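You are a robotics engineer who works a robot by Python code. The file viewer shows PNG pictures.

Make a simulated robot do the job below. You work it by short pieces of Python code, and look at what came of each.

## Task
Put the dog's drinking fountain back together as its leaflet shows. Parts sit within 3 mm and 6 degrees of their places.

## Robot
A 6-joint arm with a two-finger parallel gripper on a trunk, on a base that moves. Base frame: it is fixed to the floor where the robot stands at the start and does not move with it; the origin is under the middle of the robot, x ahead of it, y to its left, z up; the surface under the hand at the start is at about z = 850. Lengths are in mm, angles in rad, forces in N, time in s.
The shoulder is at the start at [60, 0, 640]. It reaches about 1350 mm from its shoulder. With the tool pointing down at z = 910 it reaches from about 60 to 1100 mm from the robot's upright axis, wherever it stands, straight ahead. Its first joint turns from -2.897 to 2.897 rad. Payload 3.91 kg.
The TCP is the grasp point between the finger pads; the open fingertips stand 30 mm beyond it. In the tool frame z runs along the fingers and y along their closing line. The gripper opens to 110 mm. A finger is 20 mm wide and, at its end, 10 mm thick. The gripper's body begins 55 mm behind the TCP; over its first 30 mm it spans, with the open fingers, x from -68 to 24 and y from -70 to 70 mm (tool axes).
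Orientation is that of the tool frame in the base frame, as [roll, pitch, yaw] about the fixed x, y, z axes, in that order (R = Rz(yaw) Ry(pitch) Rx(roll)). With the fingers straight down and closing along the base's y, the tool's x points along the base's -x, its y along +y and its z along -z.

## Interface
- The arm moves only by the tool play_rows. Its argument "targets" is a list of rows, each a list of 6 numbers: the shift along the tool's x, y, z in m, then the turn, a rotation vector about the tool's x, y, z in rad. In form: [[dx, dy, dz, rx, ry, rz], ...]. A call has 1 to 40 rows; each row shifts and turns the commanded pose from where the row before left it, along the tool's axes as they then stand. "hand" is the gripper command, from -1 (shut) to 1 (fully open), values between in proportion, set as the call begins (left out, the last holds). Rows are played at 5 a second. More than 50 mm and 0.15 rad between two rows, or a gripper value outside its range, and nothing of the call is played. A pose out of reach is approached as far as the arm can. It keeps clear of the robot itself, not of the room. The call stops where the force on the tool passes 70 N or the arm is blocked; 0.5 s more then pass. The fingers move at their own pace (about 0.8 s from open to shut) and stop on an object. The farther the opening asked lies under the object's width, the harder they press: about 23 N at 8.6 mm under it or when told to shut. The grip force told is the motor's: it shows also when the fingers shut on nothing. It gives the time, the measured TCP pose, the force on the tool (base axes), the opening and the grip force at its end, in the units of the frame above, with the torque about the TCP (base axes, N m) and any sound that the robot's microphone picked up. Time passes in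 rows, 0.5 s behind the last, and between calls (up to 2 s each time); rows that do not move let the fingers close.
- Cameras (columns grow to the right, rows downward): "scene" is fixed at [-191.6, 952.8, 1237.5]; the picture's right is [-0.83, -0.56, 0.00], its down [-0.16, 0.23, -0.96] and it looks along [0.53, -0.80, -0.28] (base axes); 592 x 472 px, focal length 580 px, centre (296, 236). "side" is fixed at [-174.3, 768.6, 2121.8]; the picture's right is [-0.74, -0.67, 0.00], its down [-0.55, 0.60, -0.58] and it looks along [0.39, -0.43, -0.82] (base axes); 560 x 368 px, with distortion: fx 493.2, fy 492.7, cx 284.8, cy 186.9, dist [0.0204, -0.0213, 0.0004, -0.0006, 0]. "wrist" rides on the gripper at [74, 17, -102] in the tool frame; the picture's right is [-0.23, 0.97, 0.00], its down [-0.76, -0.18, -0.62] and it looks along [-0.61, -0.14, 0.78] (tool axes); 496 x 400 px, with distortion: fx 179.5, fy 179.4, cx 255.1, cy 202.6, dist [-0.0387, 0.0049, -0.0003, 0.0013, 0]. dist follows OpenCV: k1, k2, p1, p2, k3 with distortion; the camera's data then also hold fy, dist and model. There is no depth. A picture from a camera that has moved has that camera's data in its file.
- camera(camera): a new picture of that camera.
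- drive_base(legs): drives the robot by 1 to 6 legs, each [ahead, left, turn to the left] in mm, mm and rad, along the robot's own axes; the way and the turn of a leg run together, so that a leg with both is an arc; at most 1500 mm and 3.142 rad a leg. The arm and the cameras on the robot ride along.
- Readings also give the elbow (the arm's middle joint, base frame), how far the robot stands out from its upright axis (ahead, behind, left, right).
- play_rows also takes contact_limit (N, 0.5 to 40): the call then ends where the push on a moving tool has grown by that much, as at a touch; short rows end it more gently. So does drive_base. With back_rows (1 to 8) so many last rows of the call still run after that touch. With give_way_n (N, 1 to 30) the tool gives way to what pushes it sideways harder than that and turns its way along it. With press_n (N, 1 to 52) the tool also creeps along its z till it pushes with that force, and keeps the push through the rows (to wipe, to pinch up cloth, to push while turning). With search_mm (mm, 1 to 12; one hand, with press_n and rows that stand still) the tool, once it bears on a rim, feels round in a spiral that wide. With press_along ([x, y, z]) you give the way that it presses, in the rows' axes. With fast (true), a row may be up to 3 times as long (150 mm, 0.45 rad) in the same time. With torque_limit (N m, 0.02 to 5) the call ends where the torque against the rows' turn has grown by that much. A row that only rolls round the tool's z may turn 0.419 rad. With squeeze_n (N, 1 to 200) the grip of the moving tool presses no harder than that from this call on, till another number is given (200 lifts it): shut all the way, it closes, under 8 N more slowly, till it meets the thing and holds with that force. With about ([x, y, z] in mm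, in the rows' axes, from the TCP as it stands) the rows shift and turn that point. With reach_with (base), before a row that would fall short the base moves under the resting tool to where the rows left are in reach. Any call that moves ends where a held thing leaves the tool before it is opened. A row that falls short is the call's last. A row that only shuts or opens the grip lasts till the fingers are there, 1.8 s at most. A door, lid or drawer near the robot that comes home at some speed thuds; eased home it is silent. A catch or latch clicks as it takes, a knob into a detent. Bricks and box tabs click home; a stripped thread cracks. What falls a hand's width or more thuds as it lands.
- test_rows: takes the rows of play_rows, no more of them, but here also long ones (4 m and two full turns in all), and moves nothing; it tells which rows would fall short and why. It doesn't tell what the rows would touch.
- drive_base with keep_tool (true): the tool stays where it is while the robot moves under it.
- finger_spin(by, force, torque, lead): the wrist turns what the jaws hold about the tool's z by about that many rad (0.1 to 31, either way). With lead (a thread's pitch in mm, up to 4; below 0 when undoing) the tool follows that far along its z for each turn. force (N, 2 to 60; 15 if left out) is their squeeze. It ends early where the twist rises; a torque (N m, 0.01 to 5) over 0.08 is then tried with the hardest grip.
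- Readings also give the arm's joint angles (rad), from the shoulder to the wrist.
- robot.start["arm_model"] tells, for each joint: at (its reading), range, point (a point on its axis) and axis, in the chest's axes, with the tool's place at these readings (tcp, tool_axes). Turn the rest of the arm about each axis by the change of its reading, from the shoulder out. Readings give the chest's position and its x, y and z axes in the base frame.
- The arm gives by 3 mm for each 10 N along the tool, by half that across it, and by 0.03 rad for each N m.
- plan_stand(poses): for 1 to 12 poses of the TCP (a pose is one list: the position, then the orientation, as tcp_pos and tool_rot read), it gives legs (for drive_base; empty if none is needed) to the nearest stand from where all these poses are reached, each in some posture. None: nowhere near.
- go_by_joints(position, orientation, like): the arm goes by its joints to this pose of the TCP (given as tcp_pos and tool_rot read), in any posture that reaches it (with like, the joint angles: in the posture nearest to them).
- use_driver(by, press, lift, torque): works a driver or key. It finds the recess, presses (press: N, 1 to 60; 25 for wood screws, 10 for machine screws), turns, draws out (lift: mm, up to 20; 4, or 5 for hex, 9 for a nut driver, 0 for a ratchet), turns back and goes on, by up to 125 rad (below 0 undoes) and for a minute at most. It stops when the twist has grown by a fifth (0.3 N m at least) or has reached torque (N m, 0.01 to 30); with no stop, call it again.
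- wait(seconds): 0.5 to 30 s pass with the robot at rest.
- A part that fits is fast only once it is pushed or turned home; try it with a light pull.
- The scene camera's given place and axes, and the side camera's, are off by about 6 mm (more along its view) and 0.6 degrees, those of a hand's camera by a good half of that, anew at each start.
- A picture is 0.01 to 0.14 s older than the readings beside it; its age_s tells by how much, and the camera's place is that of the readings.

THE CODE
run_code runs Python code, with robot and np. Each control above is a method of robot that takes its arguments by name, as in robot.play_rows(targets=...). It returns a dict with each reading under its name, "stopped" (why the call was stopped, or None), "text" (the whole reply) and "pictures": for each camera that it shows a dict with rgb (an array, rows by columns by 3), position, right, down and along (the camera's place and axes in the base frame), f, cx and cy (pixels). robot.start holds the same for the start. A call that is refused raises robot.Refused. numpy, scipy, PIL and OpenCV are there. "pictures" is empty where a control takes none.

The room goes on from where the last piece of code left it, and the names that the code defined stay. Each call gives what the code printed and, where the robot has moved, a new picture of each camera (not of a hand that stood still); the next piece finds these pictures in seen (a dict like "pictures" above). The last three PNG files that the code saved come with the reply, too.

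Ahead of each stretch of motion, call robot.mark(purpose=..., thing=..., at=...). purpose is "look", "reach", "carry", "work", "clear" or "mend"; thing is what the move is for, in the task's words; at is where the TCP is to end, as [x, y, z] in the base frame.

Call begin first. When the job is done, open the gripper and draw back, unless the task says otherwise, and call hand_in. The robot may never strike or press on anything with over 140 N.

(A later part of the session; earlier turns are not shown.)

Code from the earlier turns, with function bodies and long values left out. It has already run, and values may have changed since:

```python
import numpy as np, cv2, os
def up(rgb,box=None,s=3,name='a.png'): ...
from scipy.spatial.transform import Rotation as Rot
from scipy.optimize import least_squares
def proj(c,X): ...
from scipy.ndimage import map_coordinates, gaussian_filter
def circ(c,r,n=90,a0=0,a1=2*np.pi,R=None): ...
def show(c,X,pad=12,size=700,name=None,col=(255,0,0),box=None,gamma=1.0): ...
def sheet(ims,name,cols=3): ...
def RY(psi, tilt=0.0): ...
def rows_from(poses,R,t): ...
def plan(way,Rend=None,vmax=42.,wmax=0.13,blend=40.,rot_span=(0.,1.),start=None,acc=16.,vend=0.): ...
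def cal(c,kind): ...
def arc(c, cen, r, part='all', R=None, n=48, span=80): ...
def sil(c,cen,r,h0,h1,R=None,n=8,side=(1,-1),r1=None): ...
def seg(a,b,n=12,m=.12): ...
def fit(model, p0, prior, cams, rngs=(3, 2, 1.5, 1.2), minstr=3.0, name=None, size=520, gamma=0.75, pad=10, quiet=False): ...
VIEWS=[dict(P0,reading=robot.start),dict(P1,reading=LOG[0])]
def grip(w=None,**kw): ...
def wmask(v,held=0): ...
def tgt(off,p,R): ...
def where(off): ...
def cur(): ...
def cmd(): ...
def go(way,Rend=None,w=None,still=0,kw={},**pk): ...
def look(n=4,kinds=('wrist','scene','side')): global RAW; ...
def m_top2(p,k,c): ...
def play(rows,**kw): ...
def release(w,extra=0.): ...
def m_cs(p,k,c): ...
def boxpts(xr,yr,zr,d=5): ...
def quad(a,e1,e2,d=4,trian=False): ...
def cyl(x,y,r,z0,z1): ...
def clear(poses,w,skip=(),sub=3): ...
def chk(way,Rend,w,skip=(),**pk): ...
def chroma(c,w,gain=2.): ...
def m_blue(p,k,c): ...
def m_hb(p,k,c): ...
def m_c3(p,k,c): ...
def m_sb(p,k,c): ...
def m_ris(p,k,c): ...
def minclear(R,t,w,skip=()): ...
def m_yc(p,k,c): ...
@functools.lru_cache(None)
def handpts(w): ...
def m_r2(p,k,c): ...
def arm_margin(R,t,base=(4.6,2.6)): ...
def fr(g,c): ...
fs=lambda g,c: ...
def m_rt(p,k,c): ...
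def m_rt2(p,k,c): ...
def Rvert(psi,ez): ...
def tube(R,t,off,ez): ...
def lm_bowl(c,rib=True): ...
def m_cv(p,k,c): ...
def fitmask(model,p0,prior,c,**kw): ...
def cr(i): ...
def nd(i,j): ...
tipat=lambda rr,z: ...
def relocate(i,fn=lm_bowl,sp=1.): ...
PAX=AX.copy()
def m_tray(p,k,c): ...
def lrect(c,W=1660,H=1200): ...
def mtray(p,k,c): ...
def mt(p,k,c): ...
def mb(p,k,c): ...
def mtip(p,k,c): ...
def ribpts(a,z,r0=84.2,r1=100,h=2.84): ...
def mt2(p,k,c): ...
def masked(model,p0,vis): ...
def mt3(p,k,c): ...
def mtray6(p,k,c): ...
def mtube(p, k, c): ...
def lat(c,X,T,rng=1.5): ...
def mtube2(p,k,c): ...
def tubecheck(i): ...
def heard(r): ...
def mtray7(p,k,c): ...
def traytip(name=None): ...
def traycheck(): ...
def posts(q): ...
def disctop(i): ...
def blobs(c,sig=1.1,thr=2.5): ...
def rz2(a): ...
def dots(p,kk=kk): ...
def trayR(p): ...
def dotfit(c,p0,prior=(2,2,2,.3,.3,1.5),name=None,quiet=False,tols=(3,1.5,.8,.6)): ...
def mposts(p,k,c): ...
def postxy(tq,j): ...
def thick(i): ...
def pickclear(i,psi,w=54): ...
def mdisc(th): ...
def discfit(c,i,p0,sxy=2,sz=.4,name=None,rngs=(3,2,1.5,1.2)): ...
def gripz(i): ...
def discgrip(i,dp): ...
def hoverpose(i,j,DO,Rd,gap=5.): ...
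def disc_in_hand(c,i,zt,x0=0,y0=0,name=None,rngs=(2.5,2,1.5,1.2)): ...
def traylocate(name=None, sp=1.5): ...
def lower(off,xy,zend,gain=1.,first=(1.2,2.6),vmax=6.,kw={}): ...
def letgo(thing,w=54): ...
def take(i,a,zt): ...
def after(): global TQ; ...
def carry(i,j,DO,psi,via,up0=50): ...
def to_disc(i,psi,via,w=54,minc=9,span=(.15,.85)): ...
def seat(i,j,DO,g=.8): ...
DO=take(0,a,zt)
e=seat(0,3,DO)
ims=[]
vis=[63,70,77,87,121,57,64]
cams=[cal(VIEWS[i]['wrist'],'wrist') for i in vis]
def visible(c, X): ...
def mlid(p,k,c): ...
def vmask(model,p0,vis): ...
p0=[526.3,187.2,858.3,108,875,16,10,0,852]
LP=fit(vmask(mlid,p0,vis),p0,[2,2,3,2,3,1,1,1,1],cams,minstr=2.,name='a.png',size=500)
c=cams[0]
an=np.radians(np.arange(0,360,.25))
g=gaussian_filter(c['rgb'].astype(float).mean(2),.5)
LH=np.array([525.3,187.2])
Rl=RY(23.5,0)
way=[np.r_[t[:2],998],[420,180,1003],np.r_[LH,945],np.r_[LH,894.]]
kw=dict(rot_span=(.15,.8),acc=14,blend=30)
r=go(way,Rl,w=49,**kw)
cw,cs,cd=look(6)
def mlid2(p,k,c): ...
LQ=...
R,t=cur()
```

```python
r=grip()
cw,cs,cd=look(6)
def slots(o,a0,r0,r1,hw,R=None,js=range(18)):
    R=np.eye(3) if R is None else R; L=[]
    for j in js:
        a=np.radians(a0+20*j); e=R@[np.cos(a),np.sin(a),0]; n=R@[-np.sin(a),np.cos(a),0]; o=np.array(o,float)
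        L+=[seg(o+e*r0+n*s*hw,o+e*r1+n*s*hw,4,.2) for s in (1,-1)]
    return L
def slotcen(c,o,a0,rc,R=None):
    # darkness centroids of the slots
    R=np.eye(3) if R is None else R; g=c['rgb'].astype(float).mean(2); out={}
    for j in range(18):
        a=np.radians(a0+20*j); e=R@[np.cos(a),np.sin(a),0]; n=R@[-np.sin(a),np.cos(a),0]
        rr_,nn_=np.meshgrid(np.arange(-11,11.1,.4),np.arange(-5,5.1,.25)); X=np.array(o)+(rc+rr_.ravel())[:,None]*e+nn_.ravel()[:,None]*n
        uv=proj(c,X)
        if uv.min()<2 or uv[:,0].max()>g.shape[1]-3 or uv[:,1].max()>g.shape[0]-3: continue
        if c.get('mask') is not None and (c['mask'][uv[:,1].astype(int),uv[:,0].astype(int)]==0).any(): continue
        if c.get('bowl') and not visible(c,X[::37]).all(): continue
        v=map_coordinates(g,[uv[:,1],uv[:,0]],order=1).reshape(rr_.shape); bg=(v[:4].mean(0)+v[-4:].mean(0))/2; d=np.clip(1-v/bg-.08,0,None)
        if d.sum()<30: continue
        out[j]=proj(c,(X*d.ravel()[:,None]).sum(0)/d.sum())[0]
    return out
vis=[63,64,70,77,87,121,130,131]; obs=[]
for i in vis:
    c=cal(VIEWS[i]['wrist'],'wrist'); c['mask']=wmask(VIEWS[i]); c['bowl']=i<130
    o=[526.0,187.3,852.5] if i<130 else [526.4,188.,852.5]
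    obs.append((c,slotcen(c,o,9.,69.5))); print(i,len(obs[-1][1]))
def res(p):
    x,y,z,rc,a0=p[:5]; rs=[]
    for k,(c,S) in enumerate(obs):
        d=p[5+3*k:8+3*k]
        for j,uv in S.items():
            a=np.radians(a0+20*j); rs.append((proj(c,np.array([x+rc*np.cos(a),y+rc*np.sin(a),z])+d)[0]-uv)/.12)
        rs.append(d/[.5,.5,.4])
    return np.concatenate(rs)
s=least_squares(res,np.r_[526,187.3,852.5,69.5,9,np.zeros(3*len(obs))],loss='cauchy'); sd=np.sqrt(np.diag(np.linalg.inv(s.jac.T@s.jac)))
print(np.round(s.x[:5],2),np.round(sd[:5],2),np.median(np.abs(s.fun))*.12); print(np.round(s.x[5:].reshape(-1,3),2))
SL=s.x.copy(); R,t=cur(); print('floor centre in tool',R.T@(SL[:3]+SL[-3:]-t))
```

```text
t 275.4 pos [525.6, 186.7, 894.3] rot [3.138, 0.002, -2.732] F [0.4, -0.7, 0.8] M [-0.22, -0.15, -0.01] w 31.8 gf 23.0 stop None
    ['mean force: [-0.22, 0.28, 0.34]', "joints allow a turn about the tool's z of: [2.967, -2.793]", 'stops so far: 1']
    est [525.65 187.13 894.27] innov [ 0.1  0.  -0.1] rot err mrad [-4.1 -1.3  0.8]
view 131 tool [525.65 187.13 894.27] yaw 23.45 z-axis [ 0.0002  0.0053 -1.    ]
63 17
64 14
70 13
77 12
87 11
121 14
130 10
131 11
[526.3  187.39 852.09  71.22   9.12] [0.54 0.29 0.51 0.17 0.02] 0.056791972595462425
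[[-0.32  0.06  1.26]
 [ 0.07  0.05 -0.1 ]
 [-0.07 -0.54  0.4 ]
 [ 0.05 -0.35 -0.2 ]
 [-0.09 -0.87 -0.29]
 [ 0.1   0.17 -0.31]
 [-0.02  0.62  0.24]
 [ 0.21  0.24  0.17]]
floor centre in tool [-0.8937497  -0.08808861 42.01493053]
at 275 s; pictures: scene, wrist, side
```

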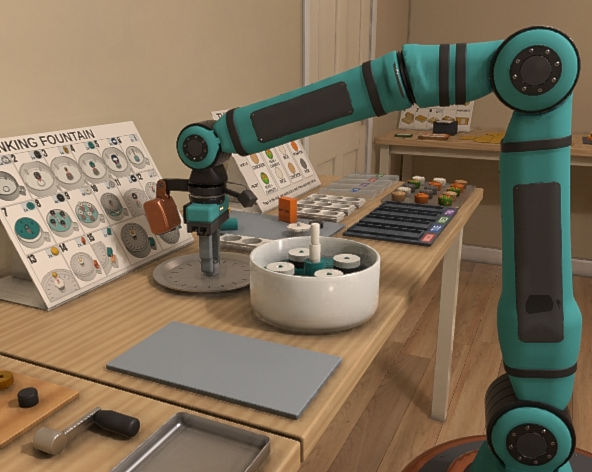

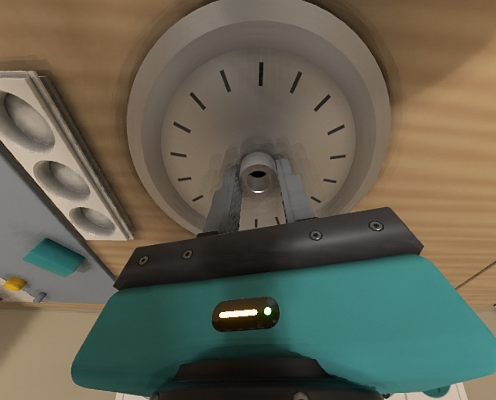

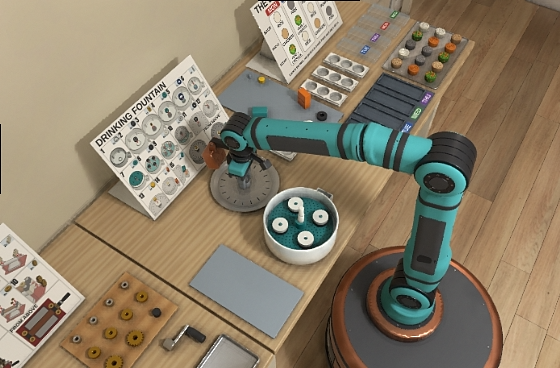

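```python
R,t=cur(); OFFL=np.array([-.89,-.09,44.2]); RC,_=cmd()
Rel=RY(23.5+10.2,0); hov=tgt(OFFL,[PAX[0]-.6,PAX[1]+.3,1003.5],Rel)
way=[t+[0,0,105],[440,193,1058],[300,205,1072],hov+[0,0,14],hov]; kw=dict(rot_span=(.1,.8),acc=12,blend=35,vmax=36)
for R_,t_ in plan(way,Rel,start=cmd(),**kw): print(np.round(t_),'bottom',round(t_[2]-44.2),'dist',round(np.hypot(*(t_[:2]-PAX[:2]))))
chk(way,Rel,32,**kw)
```

```text
[526. 187. 902.] bottom 858 dist 247
[526. 187. 921.] bottom 877 dist 247
[526. 187. 951.] bottom 907 dist 247
[523. 187. 984.] bottom 940 dist 244
[ 506.  188. 1012.] bottom 967 dist 227
[ 479.  190. 1031.] bottom 987 dist 200
[ 451.  192. 1049.] bottom 1004 dist 172
[ 420.  195. 1059.] bottom 1015 dist 141
[ 387.  198. 1063.] bottom 1019 dist 108
[ 354.  200. 1067.] bottom 1022 dist 75
[ 321.  203. 1070.] bottom 1025 dist 42
[ 291.  206. 1068.] bottom 1024 dist 12
[ 278.  207. 1055.] bottom 1011 dist 1
[ 278.  207. 1048.] bottom 1004 dist 1
14 rows; every row is in reach {'bowl': (58, 'cam', [526, 187, 902]), 'tube': (24, 'fing', [278, 207, 1048])}
at 275 s; pictures: scene, wrist, side
```

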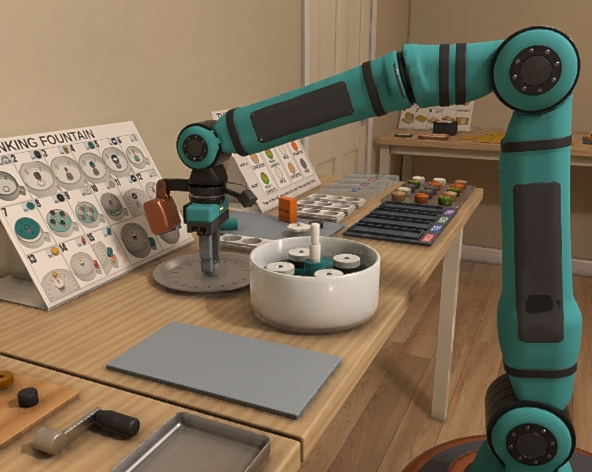

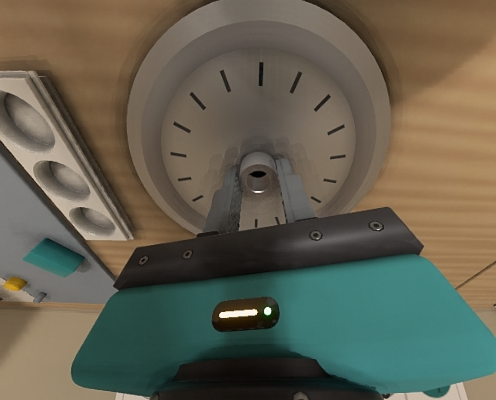

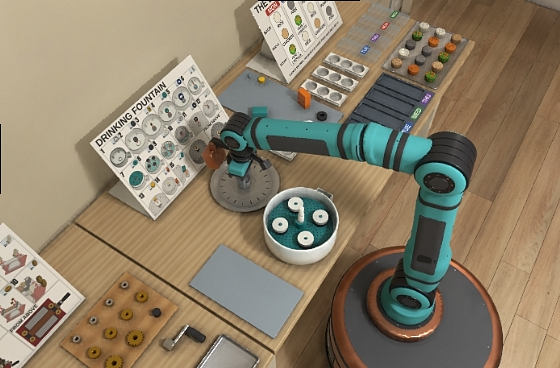

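```python
robot.mark(purpose='carry',thing='steel lid',at=[279.0,207.2,978])
r=go(way,Rel,**kw); print(heard(r))
cw,cs,cd=look(6)
def lidpose(c,p0):
    c['mask']=wmask(VIEWS[-1]); S=slotcen(c,p0[:3],p0[5],71.22); p0=np.array(p0,float)
    def f(p):
        R=Rot.from_rotvec(np.radians([p[3],p[4],0])).as_matrix(); rs=[]
        for j,uv in S.items():
            a=np.radians(p[5]+20*j); rs.append((proj(c,p[:3]+R@[71.22*np.cos(a),71.22*np.sin(a),0])[0]-uv)/.12)
        return np.concatenate(rs+[(p-p0)/[2,2,2,1,1,2]])
    s=least_squares(f,p0,loss='cauchy'); R,t=cur(); print('lid',np.round(s.x,2),'n',len(S),'med',np.round(np.median(np.abs(s.fun))*.12,3),'in tool',np.round(R.T@(s.x[:3]-t),2)); return s.x
lp=lidpose(cw,np.r_[where([-.89,-.09,42.0]),0,0,19.3])
up(cw['rgb'],None,3,'w.png'); up(cs['rgb'],(230,150,410,340),6,'s.png')
```

```text
t 278.6 pos [278.9, 205.6, 1047.8] rot [3.14, 0.002, -2.553] F [-0.9, -0.3, -2.2] M [0.01, 0.0, 0.0] w 31.8 gf 23.4 stop None
    ["joints allow a turn about the tool's z of: [2.967, -2.967]", 'stops so far: 1']
    est [ 278.62  205.62 1047.97] innov [ 0.6 -1.9  0.3] rot err mrad [-1.  -2.9 -0.8]
[]
view 132 tool [ 278.62  205.62 1047.97] yaw 33.74 z-axis [ 0.0018  0.0025 -1.    ]
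lid [ 279.5   206.17 1005.96   -0.2    -0.03   19.48] n 11 med 0.042 in tool [-0.92 -0.07 42.01]
at 279 s; pictures: scene, wrist, side, w.png, s.png
```

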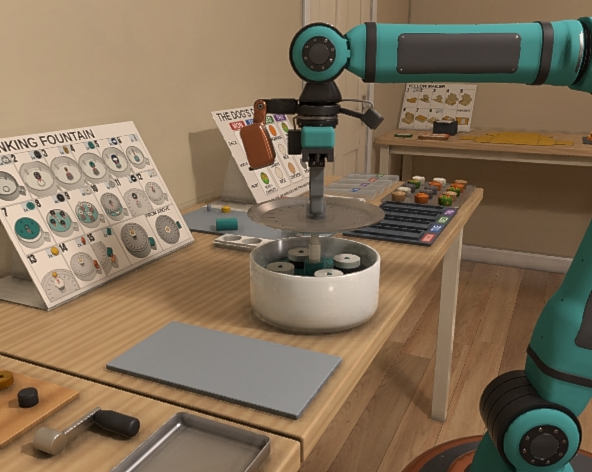

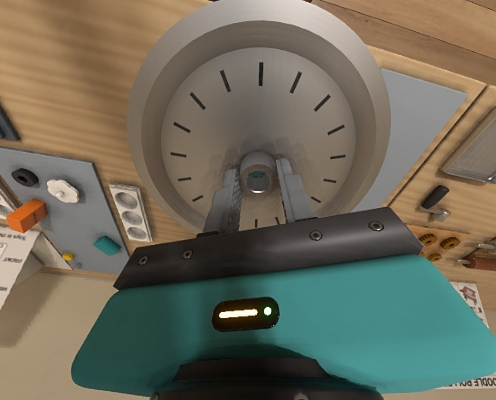

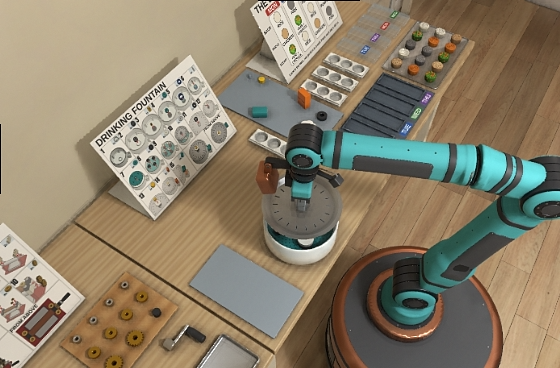

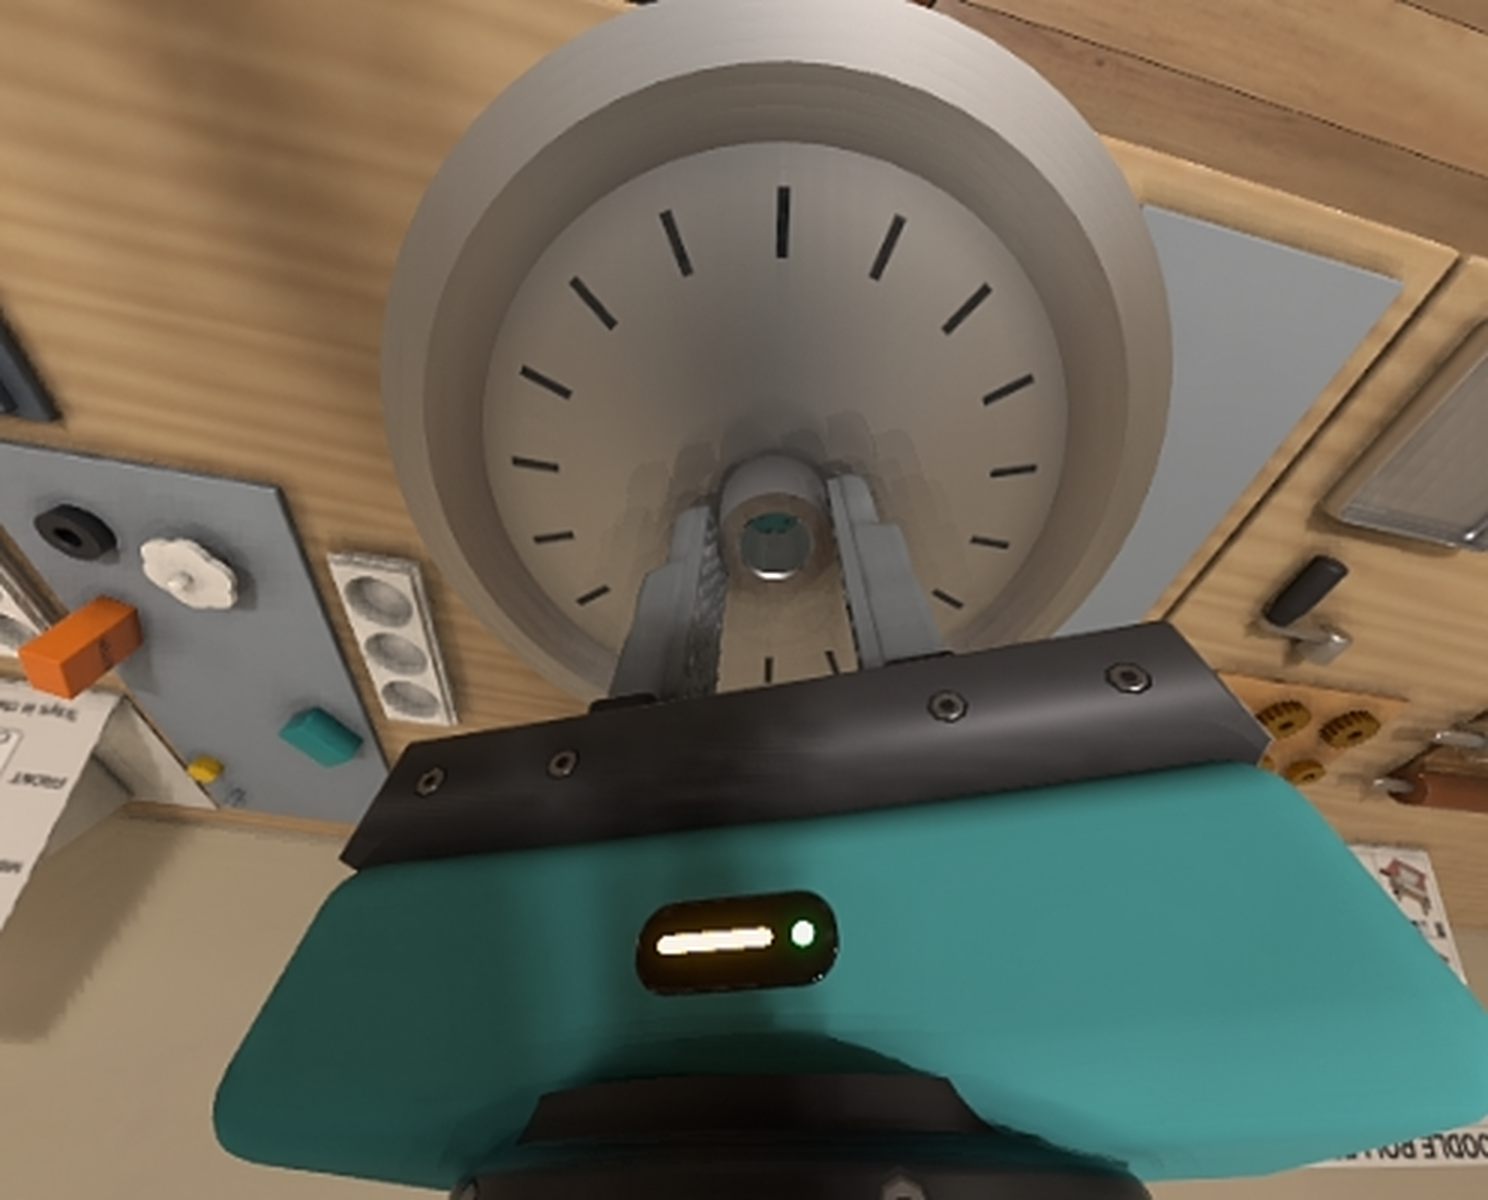

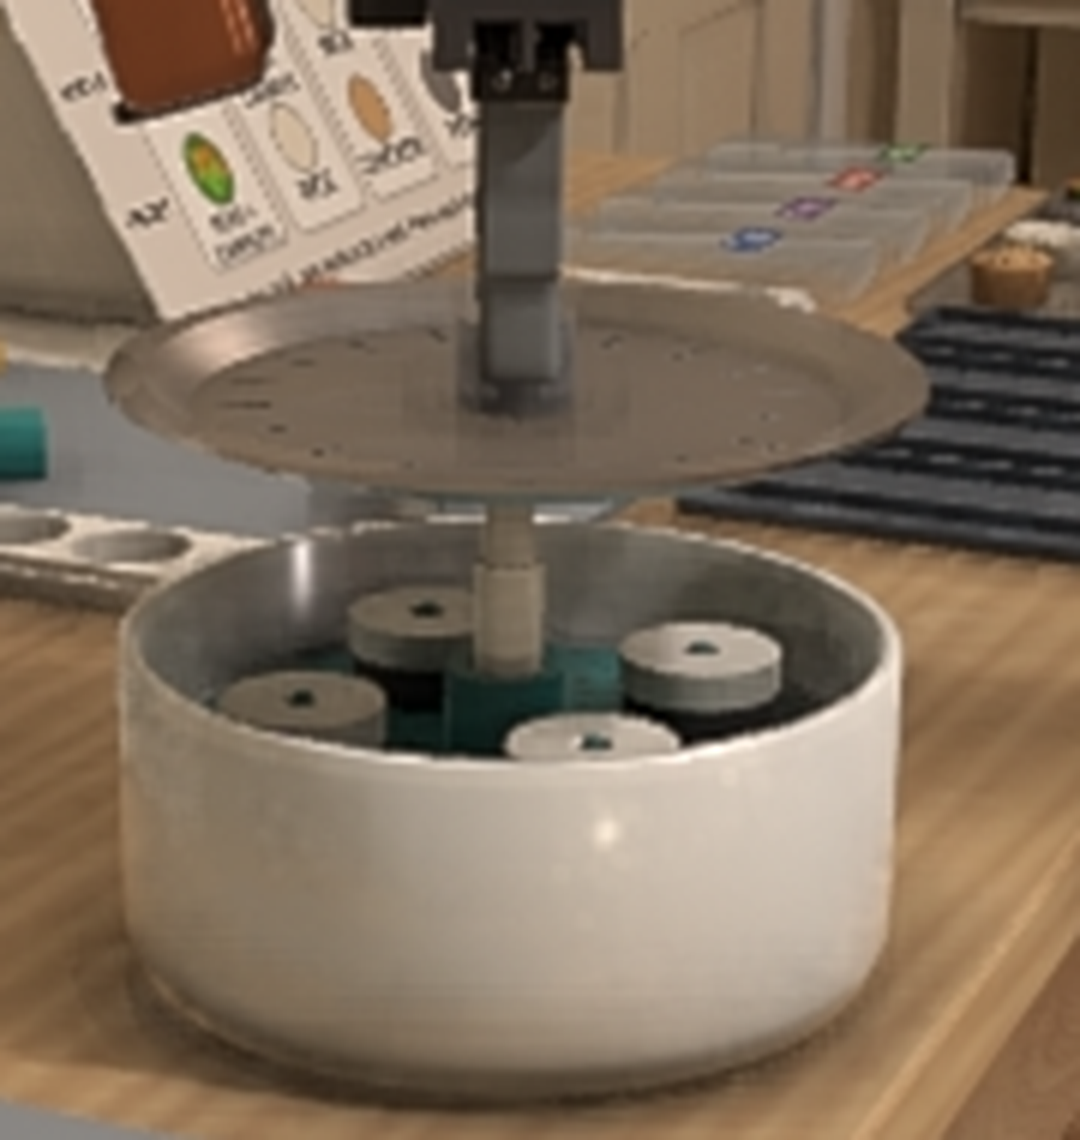

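```python
SR=np.array([-.83,-.56]); SR/=np.linalg.norm(SR); SA=np.array([.56,-.83]); SA/=np.linalg.norm(SA)
v_=np.array(PAX[:2])-cs['position'][:2]; SA=v_/np.linalg.norm(v_); SR=np.array([SA[1],-SA[0]]); print(SR)
def lidscene(cs,p,name=None):
    zr=p[2]+8.8
    def m(q,k,c):
        o=np.r_[p[:2]+SR*q[0],zr+q[2]]; return [arc(c,o,q[1],(55,115),n=300),arc(c,o,q[1],(-115,-55),n=300)]
    q=fit(m,[0,107.7,0],[3,1,1],[cs],minstr=2.,rngs=(2,1.5,1.2),name=name,size=1000)
    def mb(q,k,c): return [sil(c,np.r_[np.array(PAX[:2])+SR*q[0],0],q[1],885,930,n=30)]
    b=fit(mb,[0,105],[2,1],[cs],minstr=2.,rngs=(2,1.5,1.2),quiet=True)
    lat_=(p[:2]-PAX[:2])@SR+q[0]; print('lid right of axis',round(lat_,2),'bowl',np.round(b,2)); return lat_-b[0]
lidscene(cs,lp,'a.png')
```

```text
[-0.8466329  -0.53217735]
fit [0.14, 108.45, -0.63] sd [0.1, 0.1, 0.12] n 100 med 0.18
lid right of axis 0.82 bowl [ -0.25 104.94]
at 279 s; pictures: a.png
```

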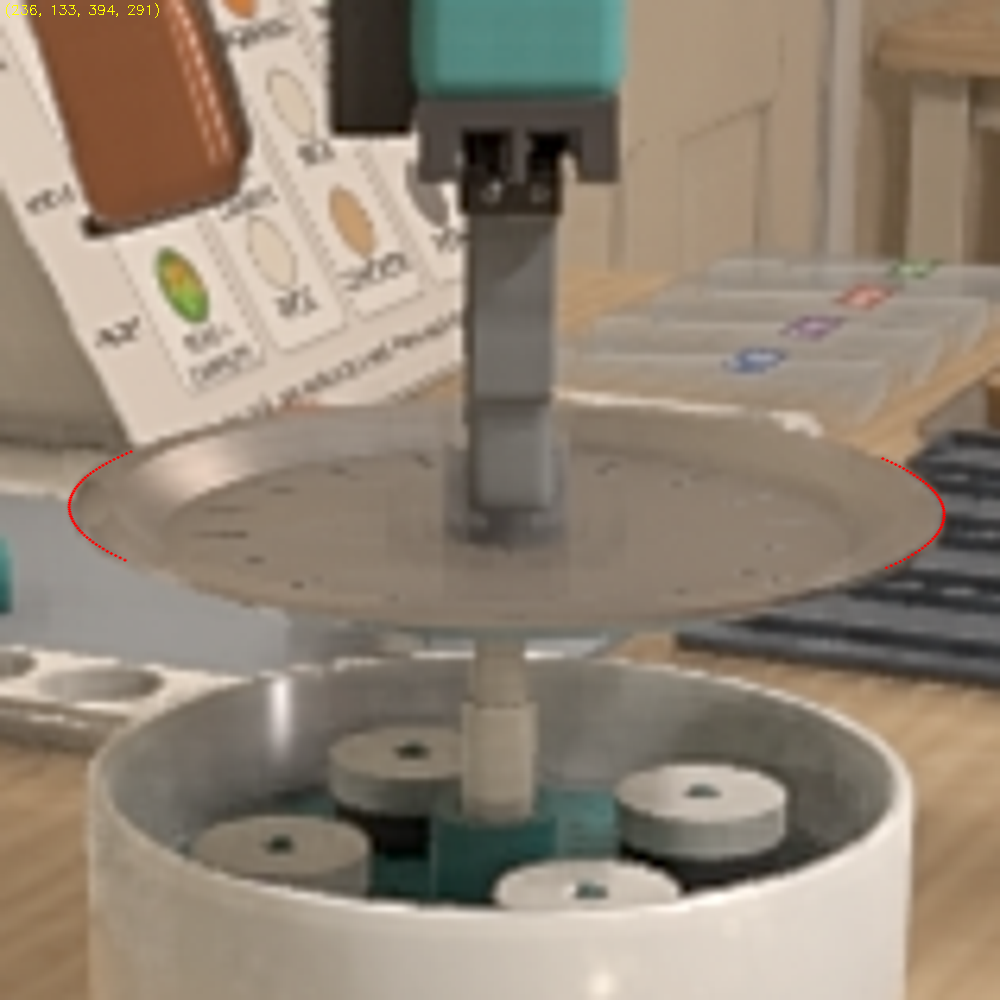

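```python
RC,t=cmd(); H=where(OFFL)[2]-966.3
poses=[(RC,t+[.05,1.15,-z]) for z in [2.0]+list(np.linspace(5,H,7))]
r=play(rows_from(poses,RC,t)); print(heard(r))
def lidcheck():
    cw,cs,cd=look(6)
    lp=lidpose(cw,np.r_[where([-.89,-.09,42.0]),0,0,19.4]); s_=lidscene(cs,lp)
    def mt_(p,k,c): return [arc(c,[p[0],p[1],994.2],p[2],(70,290),n=50)]
    tp=fit(mt_,[PAX[0],PAX[1],6.3],[2,2,.3],[cw],minstr=2.,name='a.png',size=800,pad=22)
    d=lp[:2]-tp[:2]; e=lp[:2]-PAX[:2]
    print('lid-tip  right %.2f along %.2f | scene right %.2f | readings right %.2f along %.2f'%(d@SR,d@SA,s_,e@SR,e@SA)); return lp,tp
lp,tp=lidcheck()
```

```text
t 280.6 pos [277.6, 207.9, 1010.3] rot [3.14, 0.002, -2.553] F [0.7, -0.4, -1.6] M [-0.01, -0.02, -0.02] w 31.8 gf 22.8 stop None
    ["joints allow a turn about the tool's z of: [2.967, -2.967]", 'stops so far: 1']
    est [ 277.94  207.22 1010.34] innov [-1.1  0.7 -0.2] rot err mrad [-0.1 -3.3 -0.3]
[]
view 133 tool [ 277.94  207.22 1010.34] yaw 33.72 z-axis [ 0.0029  0.0022 -1.    ]
lid [278.87 207.78 968.32  -0.21  -0.07  19.46] n 11 med 0.042 in tool [-0.93 -0.06 42.03]
fit [-0.32, 108.36, -0.69] sd [0.15, 0.14, 0.2] n 99 med 0.28
lid right of axis 0.04 bowl [ -0.25 104.94]
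fit [278.59, 207.19, 6.23] sd [0.15, 0.08, 0.08] n 30 med 0.09
lid-tip  right -0.55 along -0.35 | scene right 0.29 | readings right 0.36 along -0.55
at 281 s; pictures: scene, wrist, side, a.png
```

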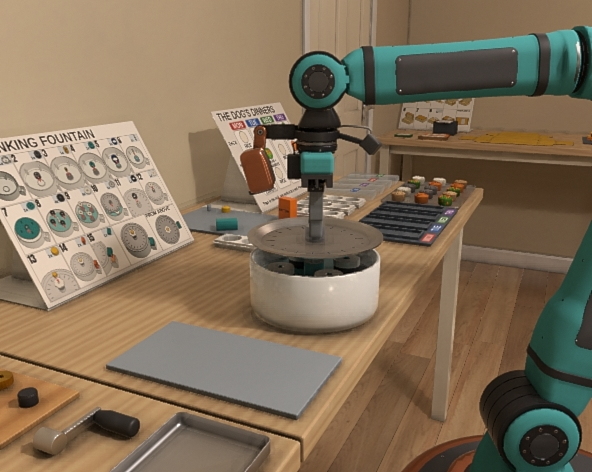

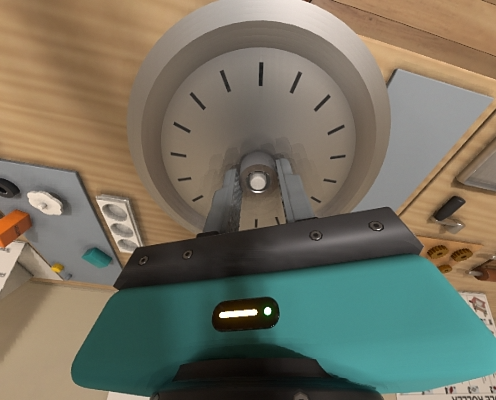

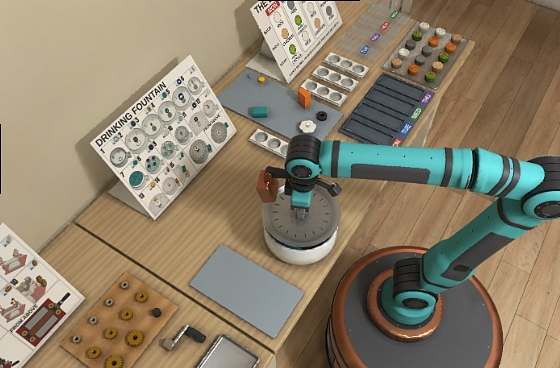

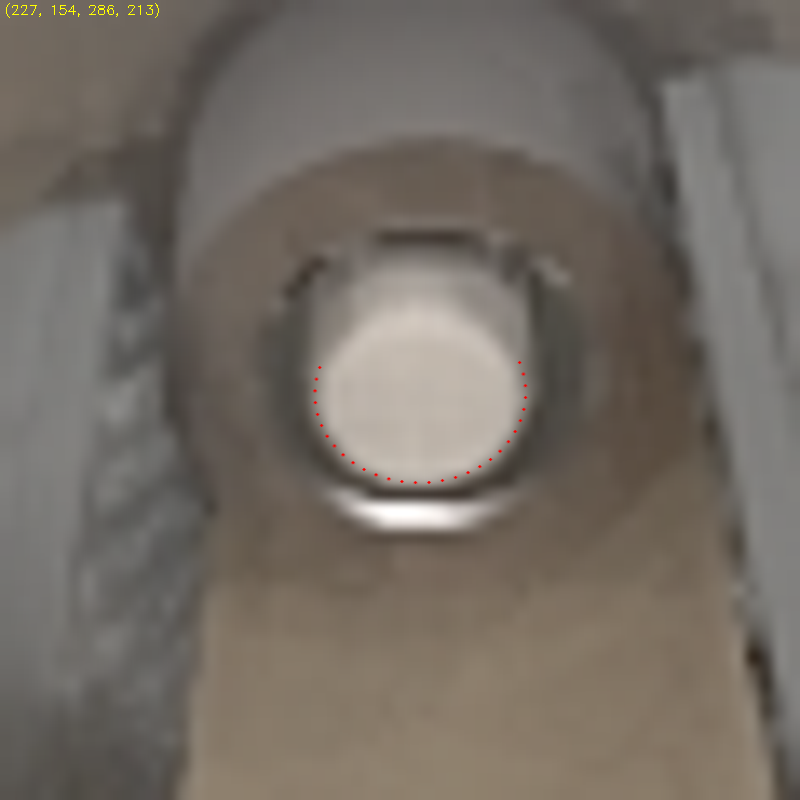

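```python
RC,t=cmd()
poses=[(RC,t+[.2,-.2,-z]) for z in (.8,3,6.5,10,13.5,16)]
r=play(rows_from(poses,RC,t)); print(heard(r))
lp,tp=lidcheck()
```

```text
t 282.1 pos [279.5, 207.1, 993.5] rot [3.14, 0.002, -2.553] F [-0.9, 0.3, -1.2] M [0.03, 0.01, 0.01] w 31.8 gf 22.9 stop None
    ["joints allow a turn about the tool's z of: [2.967, -2.967]", 'stops so far: 1']
    est [278.61 207.   994.39] innov [ 0.9 -0.   0.1] rot err mrad [-0.5 -2.6 -0.6]
[]
view 134 tool [278.61 207.   994.39] yaw 33.74 z-axis [ 0.0024  0.0023 -1.    ]
lid [279.52 207.57 952.36  -0.21  -0.05  19.49] n 11 med 0.04 in tool [-0.93 -0.06 42.03]
fit [-0.68, 107.76, 0.94] sd [0.12, 0.13, 0.18] n 95 med 0.23
lid right of axis -0.76 bowl [ -0.25 104.94]
fit [277.97, 207.55, 6.2] sd [0.13, 0.08, 0.08] n 33 med 0.08
lid-tip  right -1.32 along 0.81 | scene right -0.50 | readings right -0.08 along -0.02
at 282 s; pictures: scene, wrist, side, a.png
```

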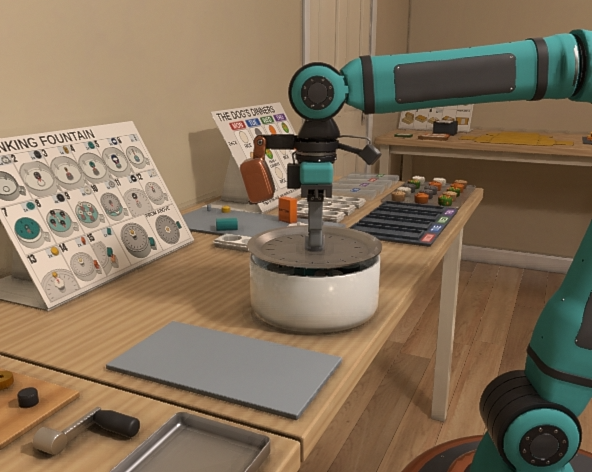

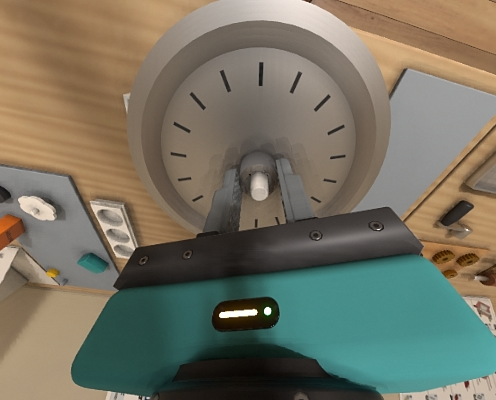

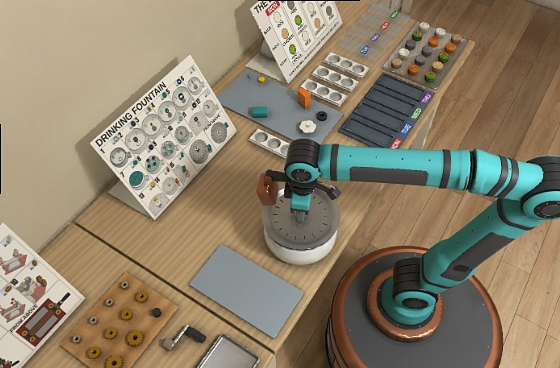

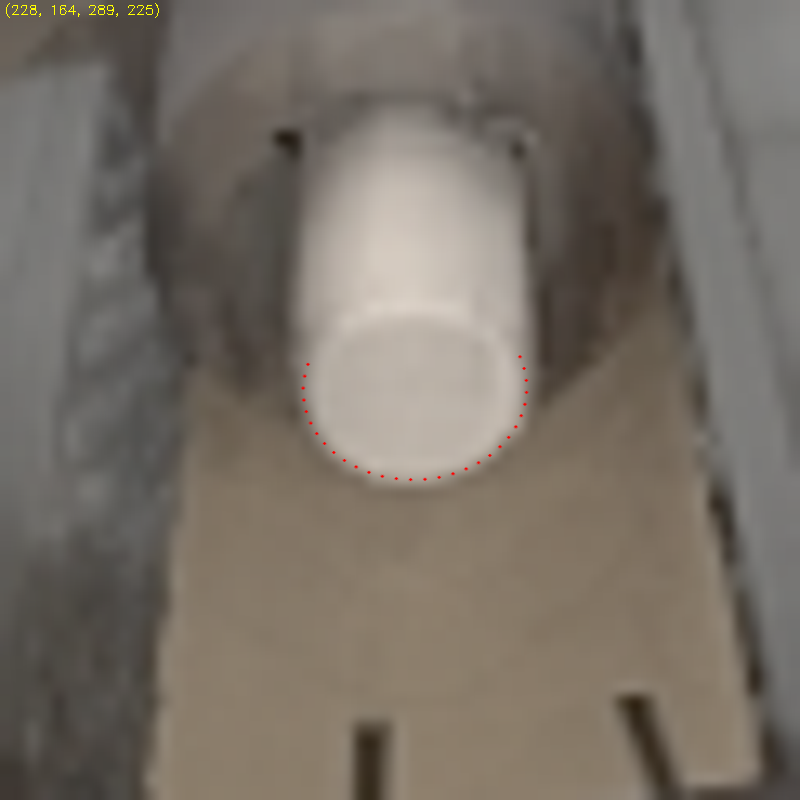

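```python
RC,t=cmd()
poses=[(RC,t+[-.65,.27,-z]) for z in (.3,3,6)]
r=play(rows_from(poses,RC,t)); print(heard(r))
lp,tp=lidcheck()
```

```text
t 283.1 pos [276.6, 206.1, 988.9] rot [3.14, 0.002, -2.553] F [0.0, 0.3, -2.0] M [0.02, -0.01, 0.02] w 31.8 gf 23.3 stop None
    ["joints allow a turn about the tool's z of: [2.967, -2.967]", 'stops so far: 1']
    est [277.55 206.91 988.87] innov [-0.8 -0.7  1. ] rot err mrad [-0.4 -1.9 -0.3]
[]
view 135 tool [277.55 206.91 988.87] yaw 33.72 z-axis [ 0.0018  0.0018 -1.    ]
lid [278.44 207.46 946.83  -0.23  -0.04  19.47] n 11 med 0.043 in tool [-0.94 -0.06 42.04]
fit [-0.57, 107.82, 0.81] sd [0.13, 0.12, 0.16] n 91 med 0.24
lid right of axis 0.32 bowl [ -0.26 104.95]
fit [277.92, 207.64, 6.02] sd [0.11, 0.08, 0.07] n 33 med 0.07
lid-tip  right -0.34 along 0.42 | scene right 0.58 | readings right 0.89 along -0.50
at 283 s; pictures: scene, wrist, side, a.png
```

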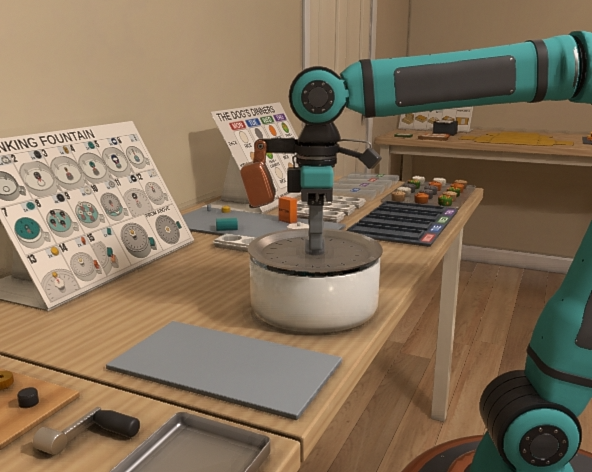

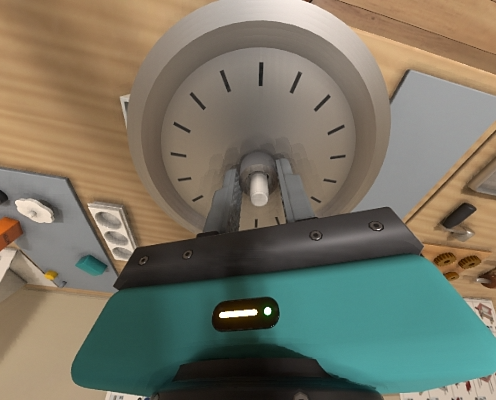

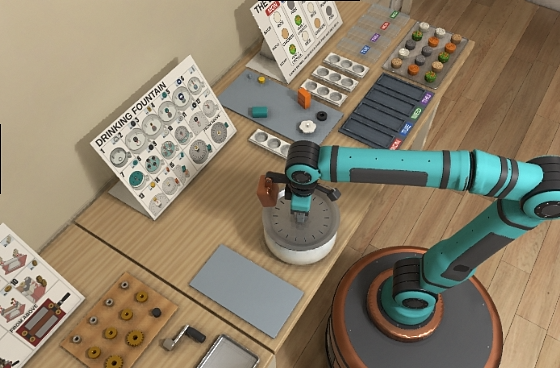

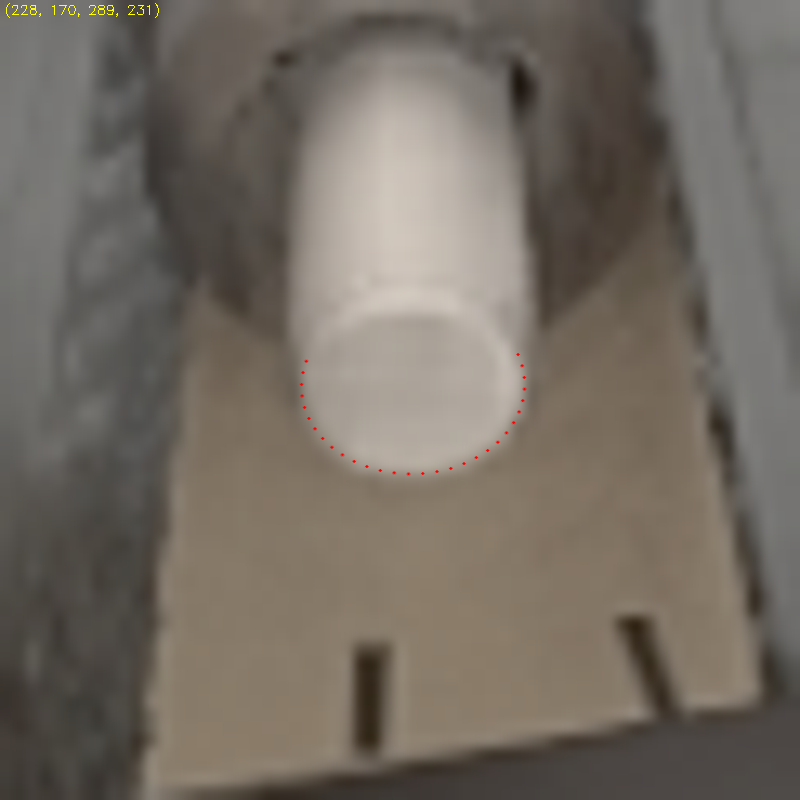

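```python
RC,t=cmd()
poses=[(RC,t+[.05,.15,-z]) for z in (2.5,5.5,8,9.5,10.6)]
r=play(rows_from(poses,RC,t)+[[0.]*6]*3); print(heard(r))
lp,tp=lidcheck()
up(cal(VIEWS[-1]['scene'],'scene')['rgb'],(235,190,395,300),8,'s.png')
```

```text
t 285.2 pos [278.0, 208.7, 978.6] rot [3.138, 0.0, -2.553] F [-0.7, 0.6, 1.9] M [0.05, 0.13, 0.01] w 31.8 gf 23.0 stop None
    ['mean force: [0.23, -0.44, -0.4]', "joints allow a turn about the tool's z of: [2.967, -2.967]", 'stops so far: 1']
    est [277.76 207.66 978.55] innov [0.3 1.2 0.6] rot err mrad [-3.3 -0.4 -0.2]
[]
view 136 tool [277.76 207.66 978.55] yaw 33.72 z-axis [-0.001   0.0034 -1.    ]
lid [278.48 208.25 936.56  -0.18   0.2   19.48] n 11 med 0.043 in tool [-0.89 -0.05 41.99]
fit [-0.31, 108.72, -0.77] sd [0.13, 0.12, 0.14] n 93 med 0.19
lid right of axis 0.13 bowl [ -0.25 104.95]
fit [277.59, 207.7, 6.17] sd [0.14, 0.07, 0.08] n 33 med 0.1
lid-tip  right -1.05 along 0.00 | scene right 0.38 | readings right 0.43 along -1.15
at 285 s; pictures: scene, wrist, side, a.png, s.png
```

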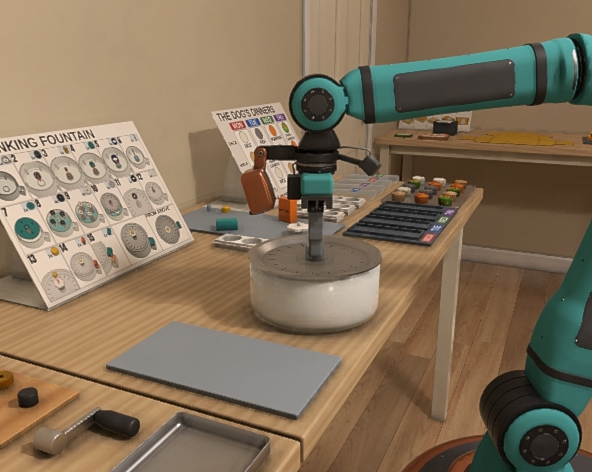

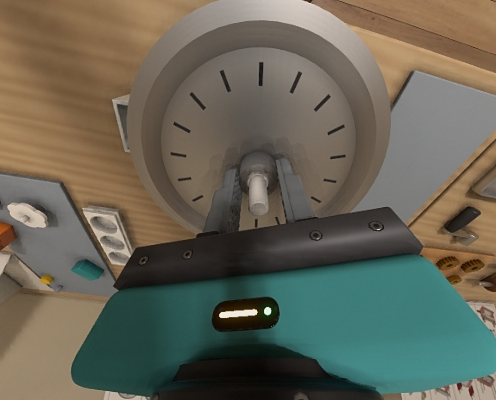

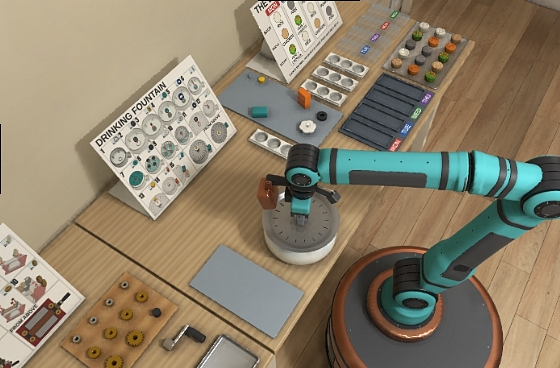

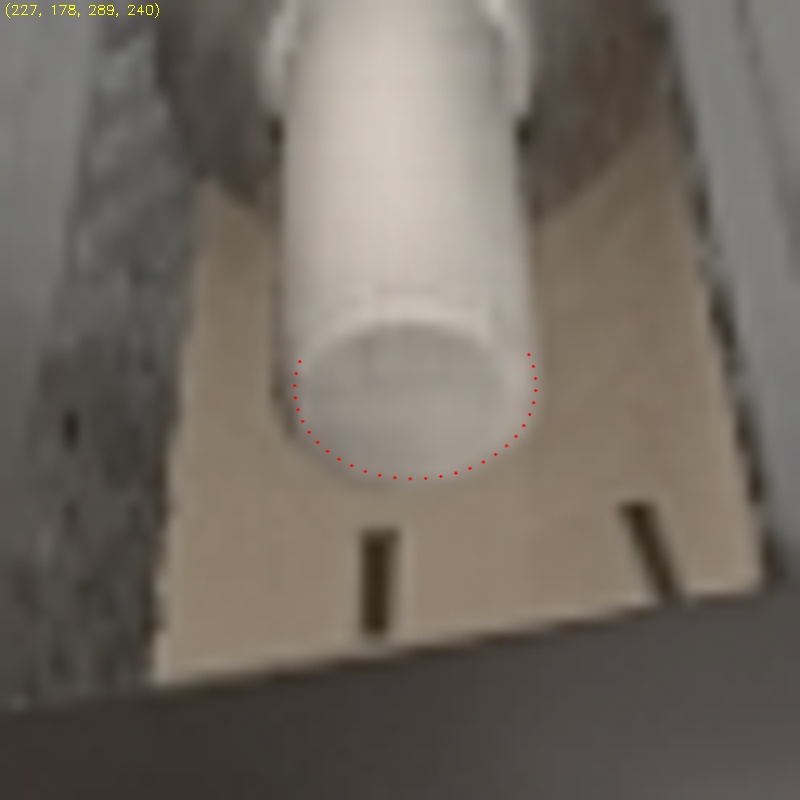

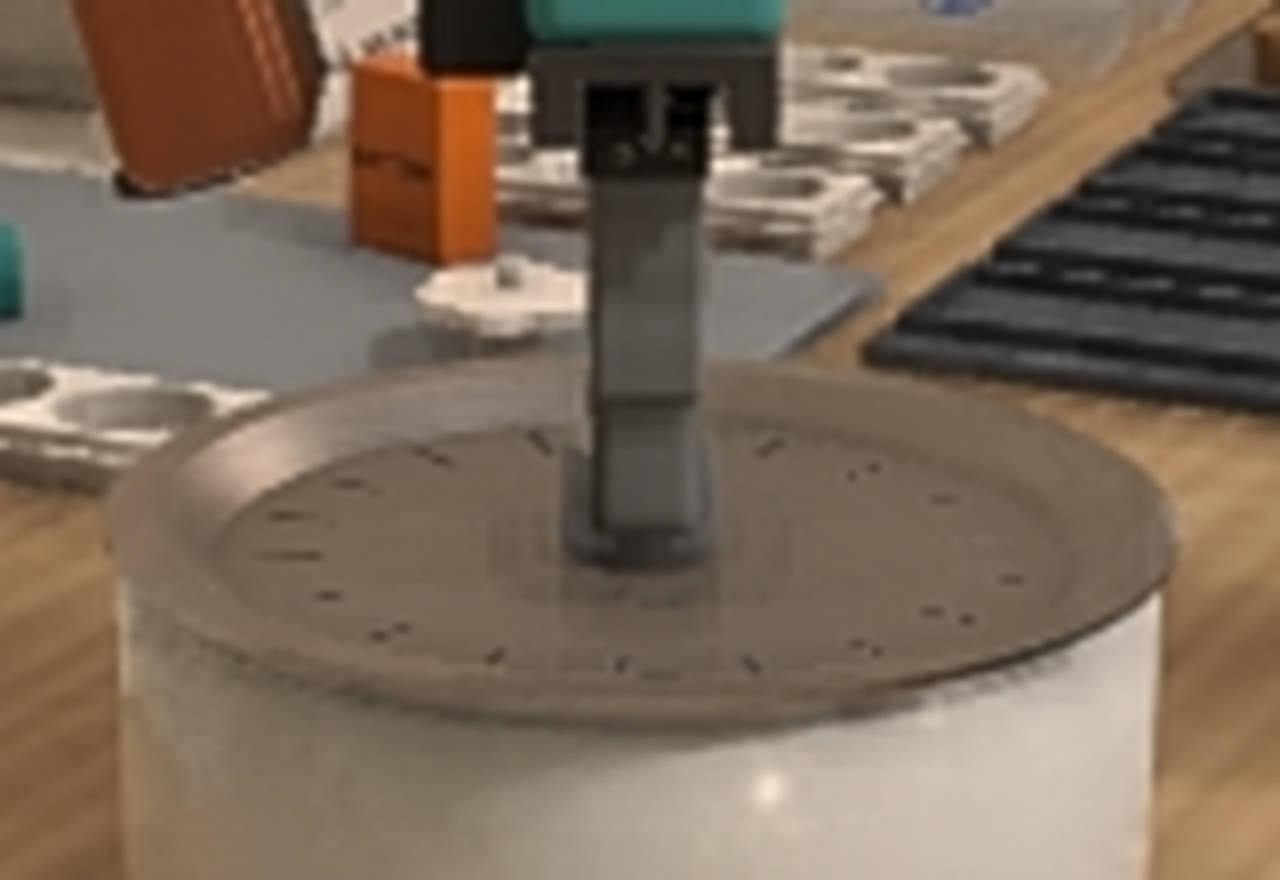

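```python
def meanF(r):
    l=[x for x in r['text'].split('\n') if x.startswith('mean force')]; return np.array(eval(l[0].split(':')[1])) if l else np.array(r['ft_force'])
RC,t=cmd()
r=play(rows_from([(RC,t+[0,0,-z]) for z in (1.,1.8,2.5)],RC,t)+[[0.]*6]*2); print(heard(r),meanF(r)); PRE=2.5
if not heard(r) and meanF(r)[2]<5.2:
    dz=float(np.clip((6.2-meanF(r)[2])/3.2,.5,1.5)); RC,t=cmd(); PRE+=dz
    r=play(rows_from([(RC,t+[0,0,-dz])],RC,t)+[[0.]*6]*2); print(heard(r),meanF(r))
lp,tp=lidcheck()
```

```text
t 286.3 pos [278.0, 208.7, 978.5] rot [3.14, 0.004, -2.554] F [2.0, -0.7, 10.1] M [0.03, 0.03, 0.02] w 31.8 gf 22.9 stop None
    ['mean force: [1.85, -1.3, 9.68]', "joints allow a turn about the tool's z of: [2.967, -2.967]", 'stops so far: 1']
    est [277.43 207.57 977.19] innov [-0.7 -0.2  2.4] rot err mrad [-1.7 -3.5  0.6]
    loaded: z 978.49
[] [ 1.85 -1.3   9.68]
view 137 tool [277.43 207.57 978.49] yaw 33.67 z-axis [ 0.0024  0.0038 -1.    ]
lid [278.22 208.17 936.57  -0.14   0.21  19.47] n 11 med 0.041 in tool [-0.82 -0.02 41.92]
fit [-0.5, 108.61, -0.82] sd [0.15, 0.14, 0.15] n 94 med 0.23
lid right of axis 0.21 bowl [ -0.25 104.95]
fit [277.57, 206.89, 6.77] sd [0.15, 0.08, 0.08] n 32 med 0.15
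lid-tip  right -1.23 along -0.73 | scene right 0.45 | readings right 0.70 along -1.22
at 286 s; pictures: scene, wrist, side, a.png
```

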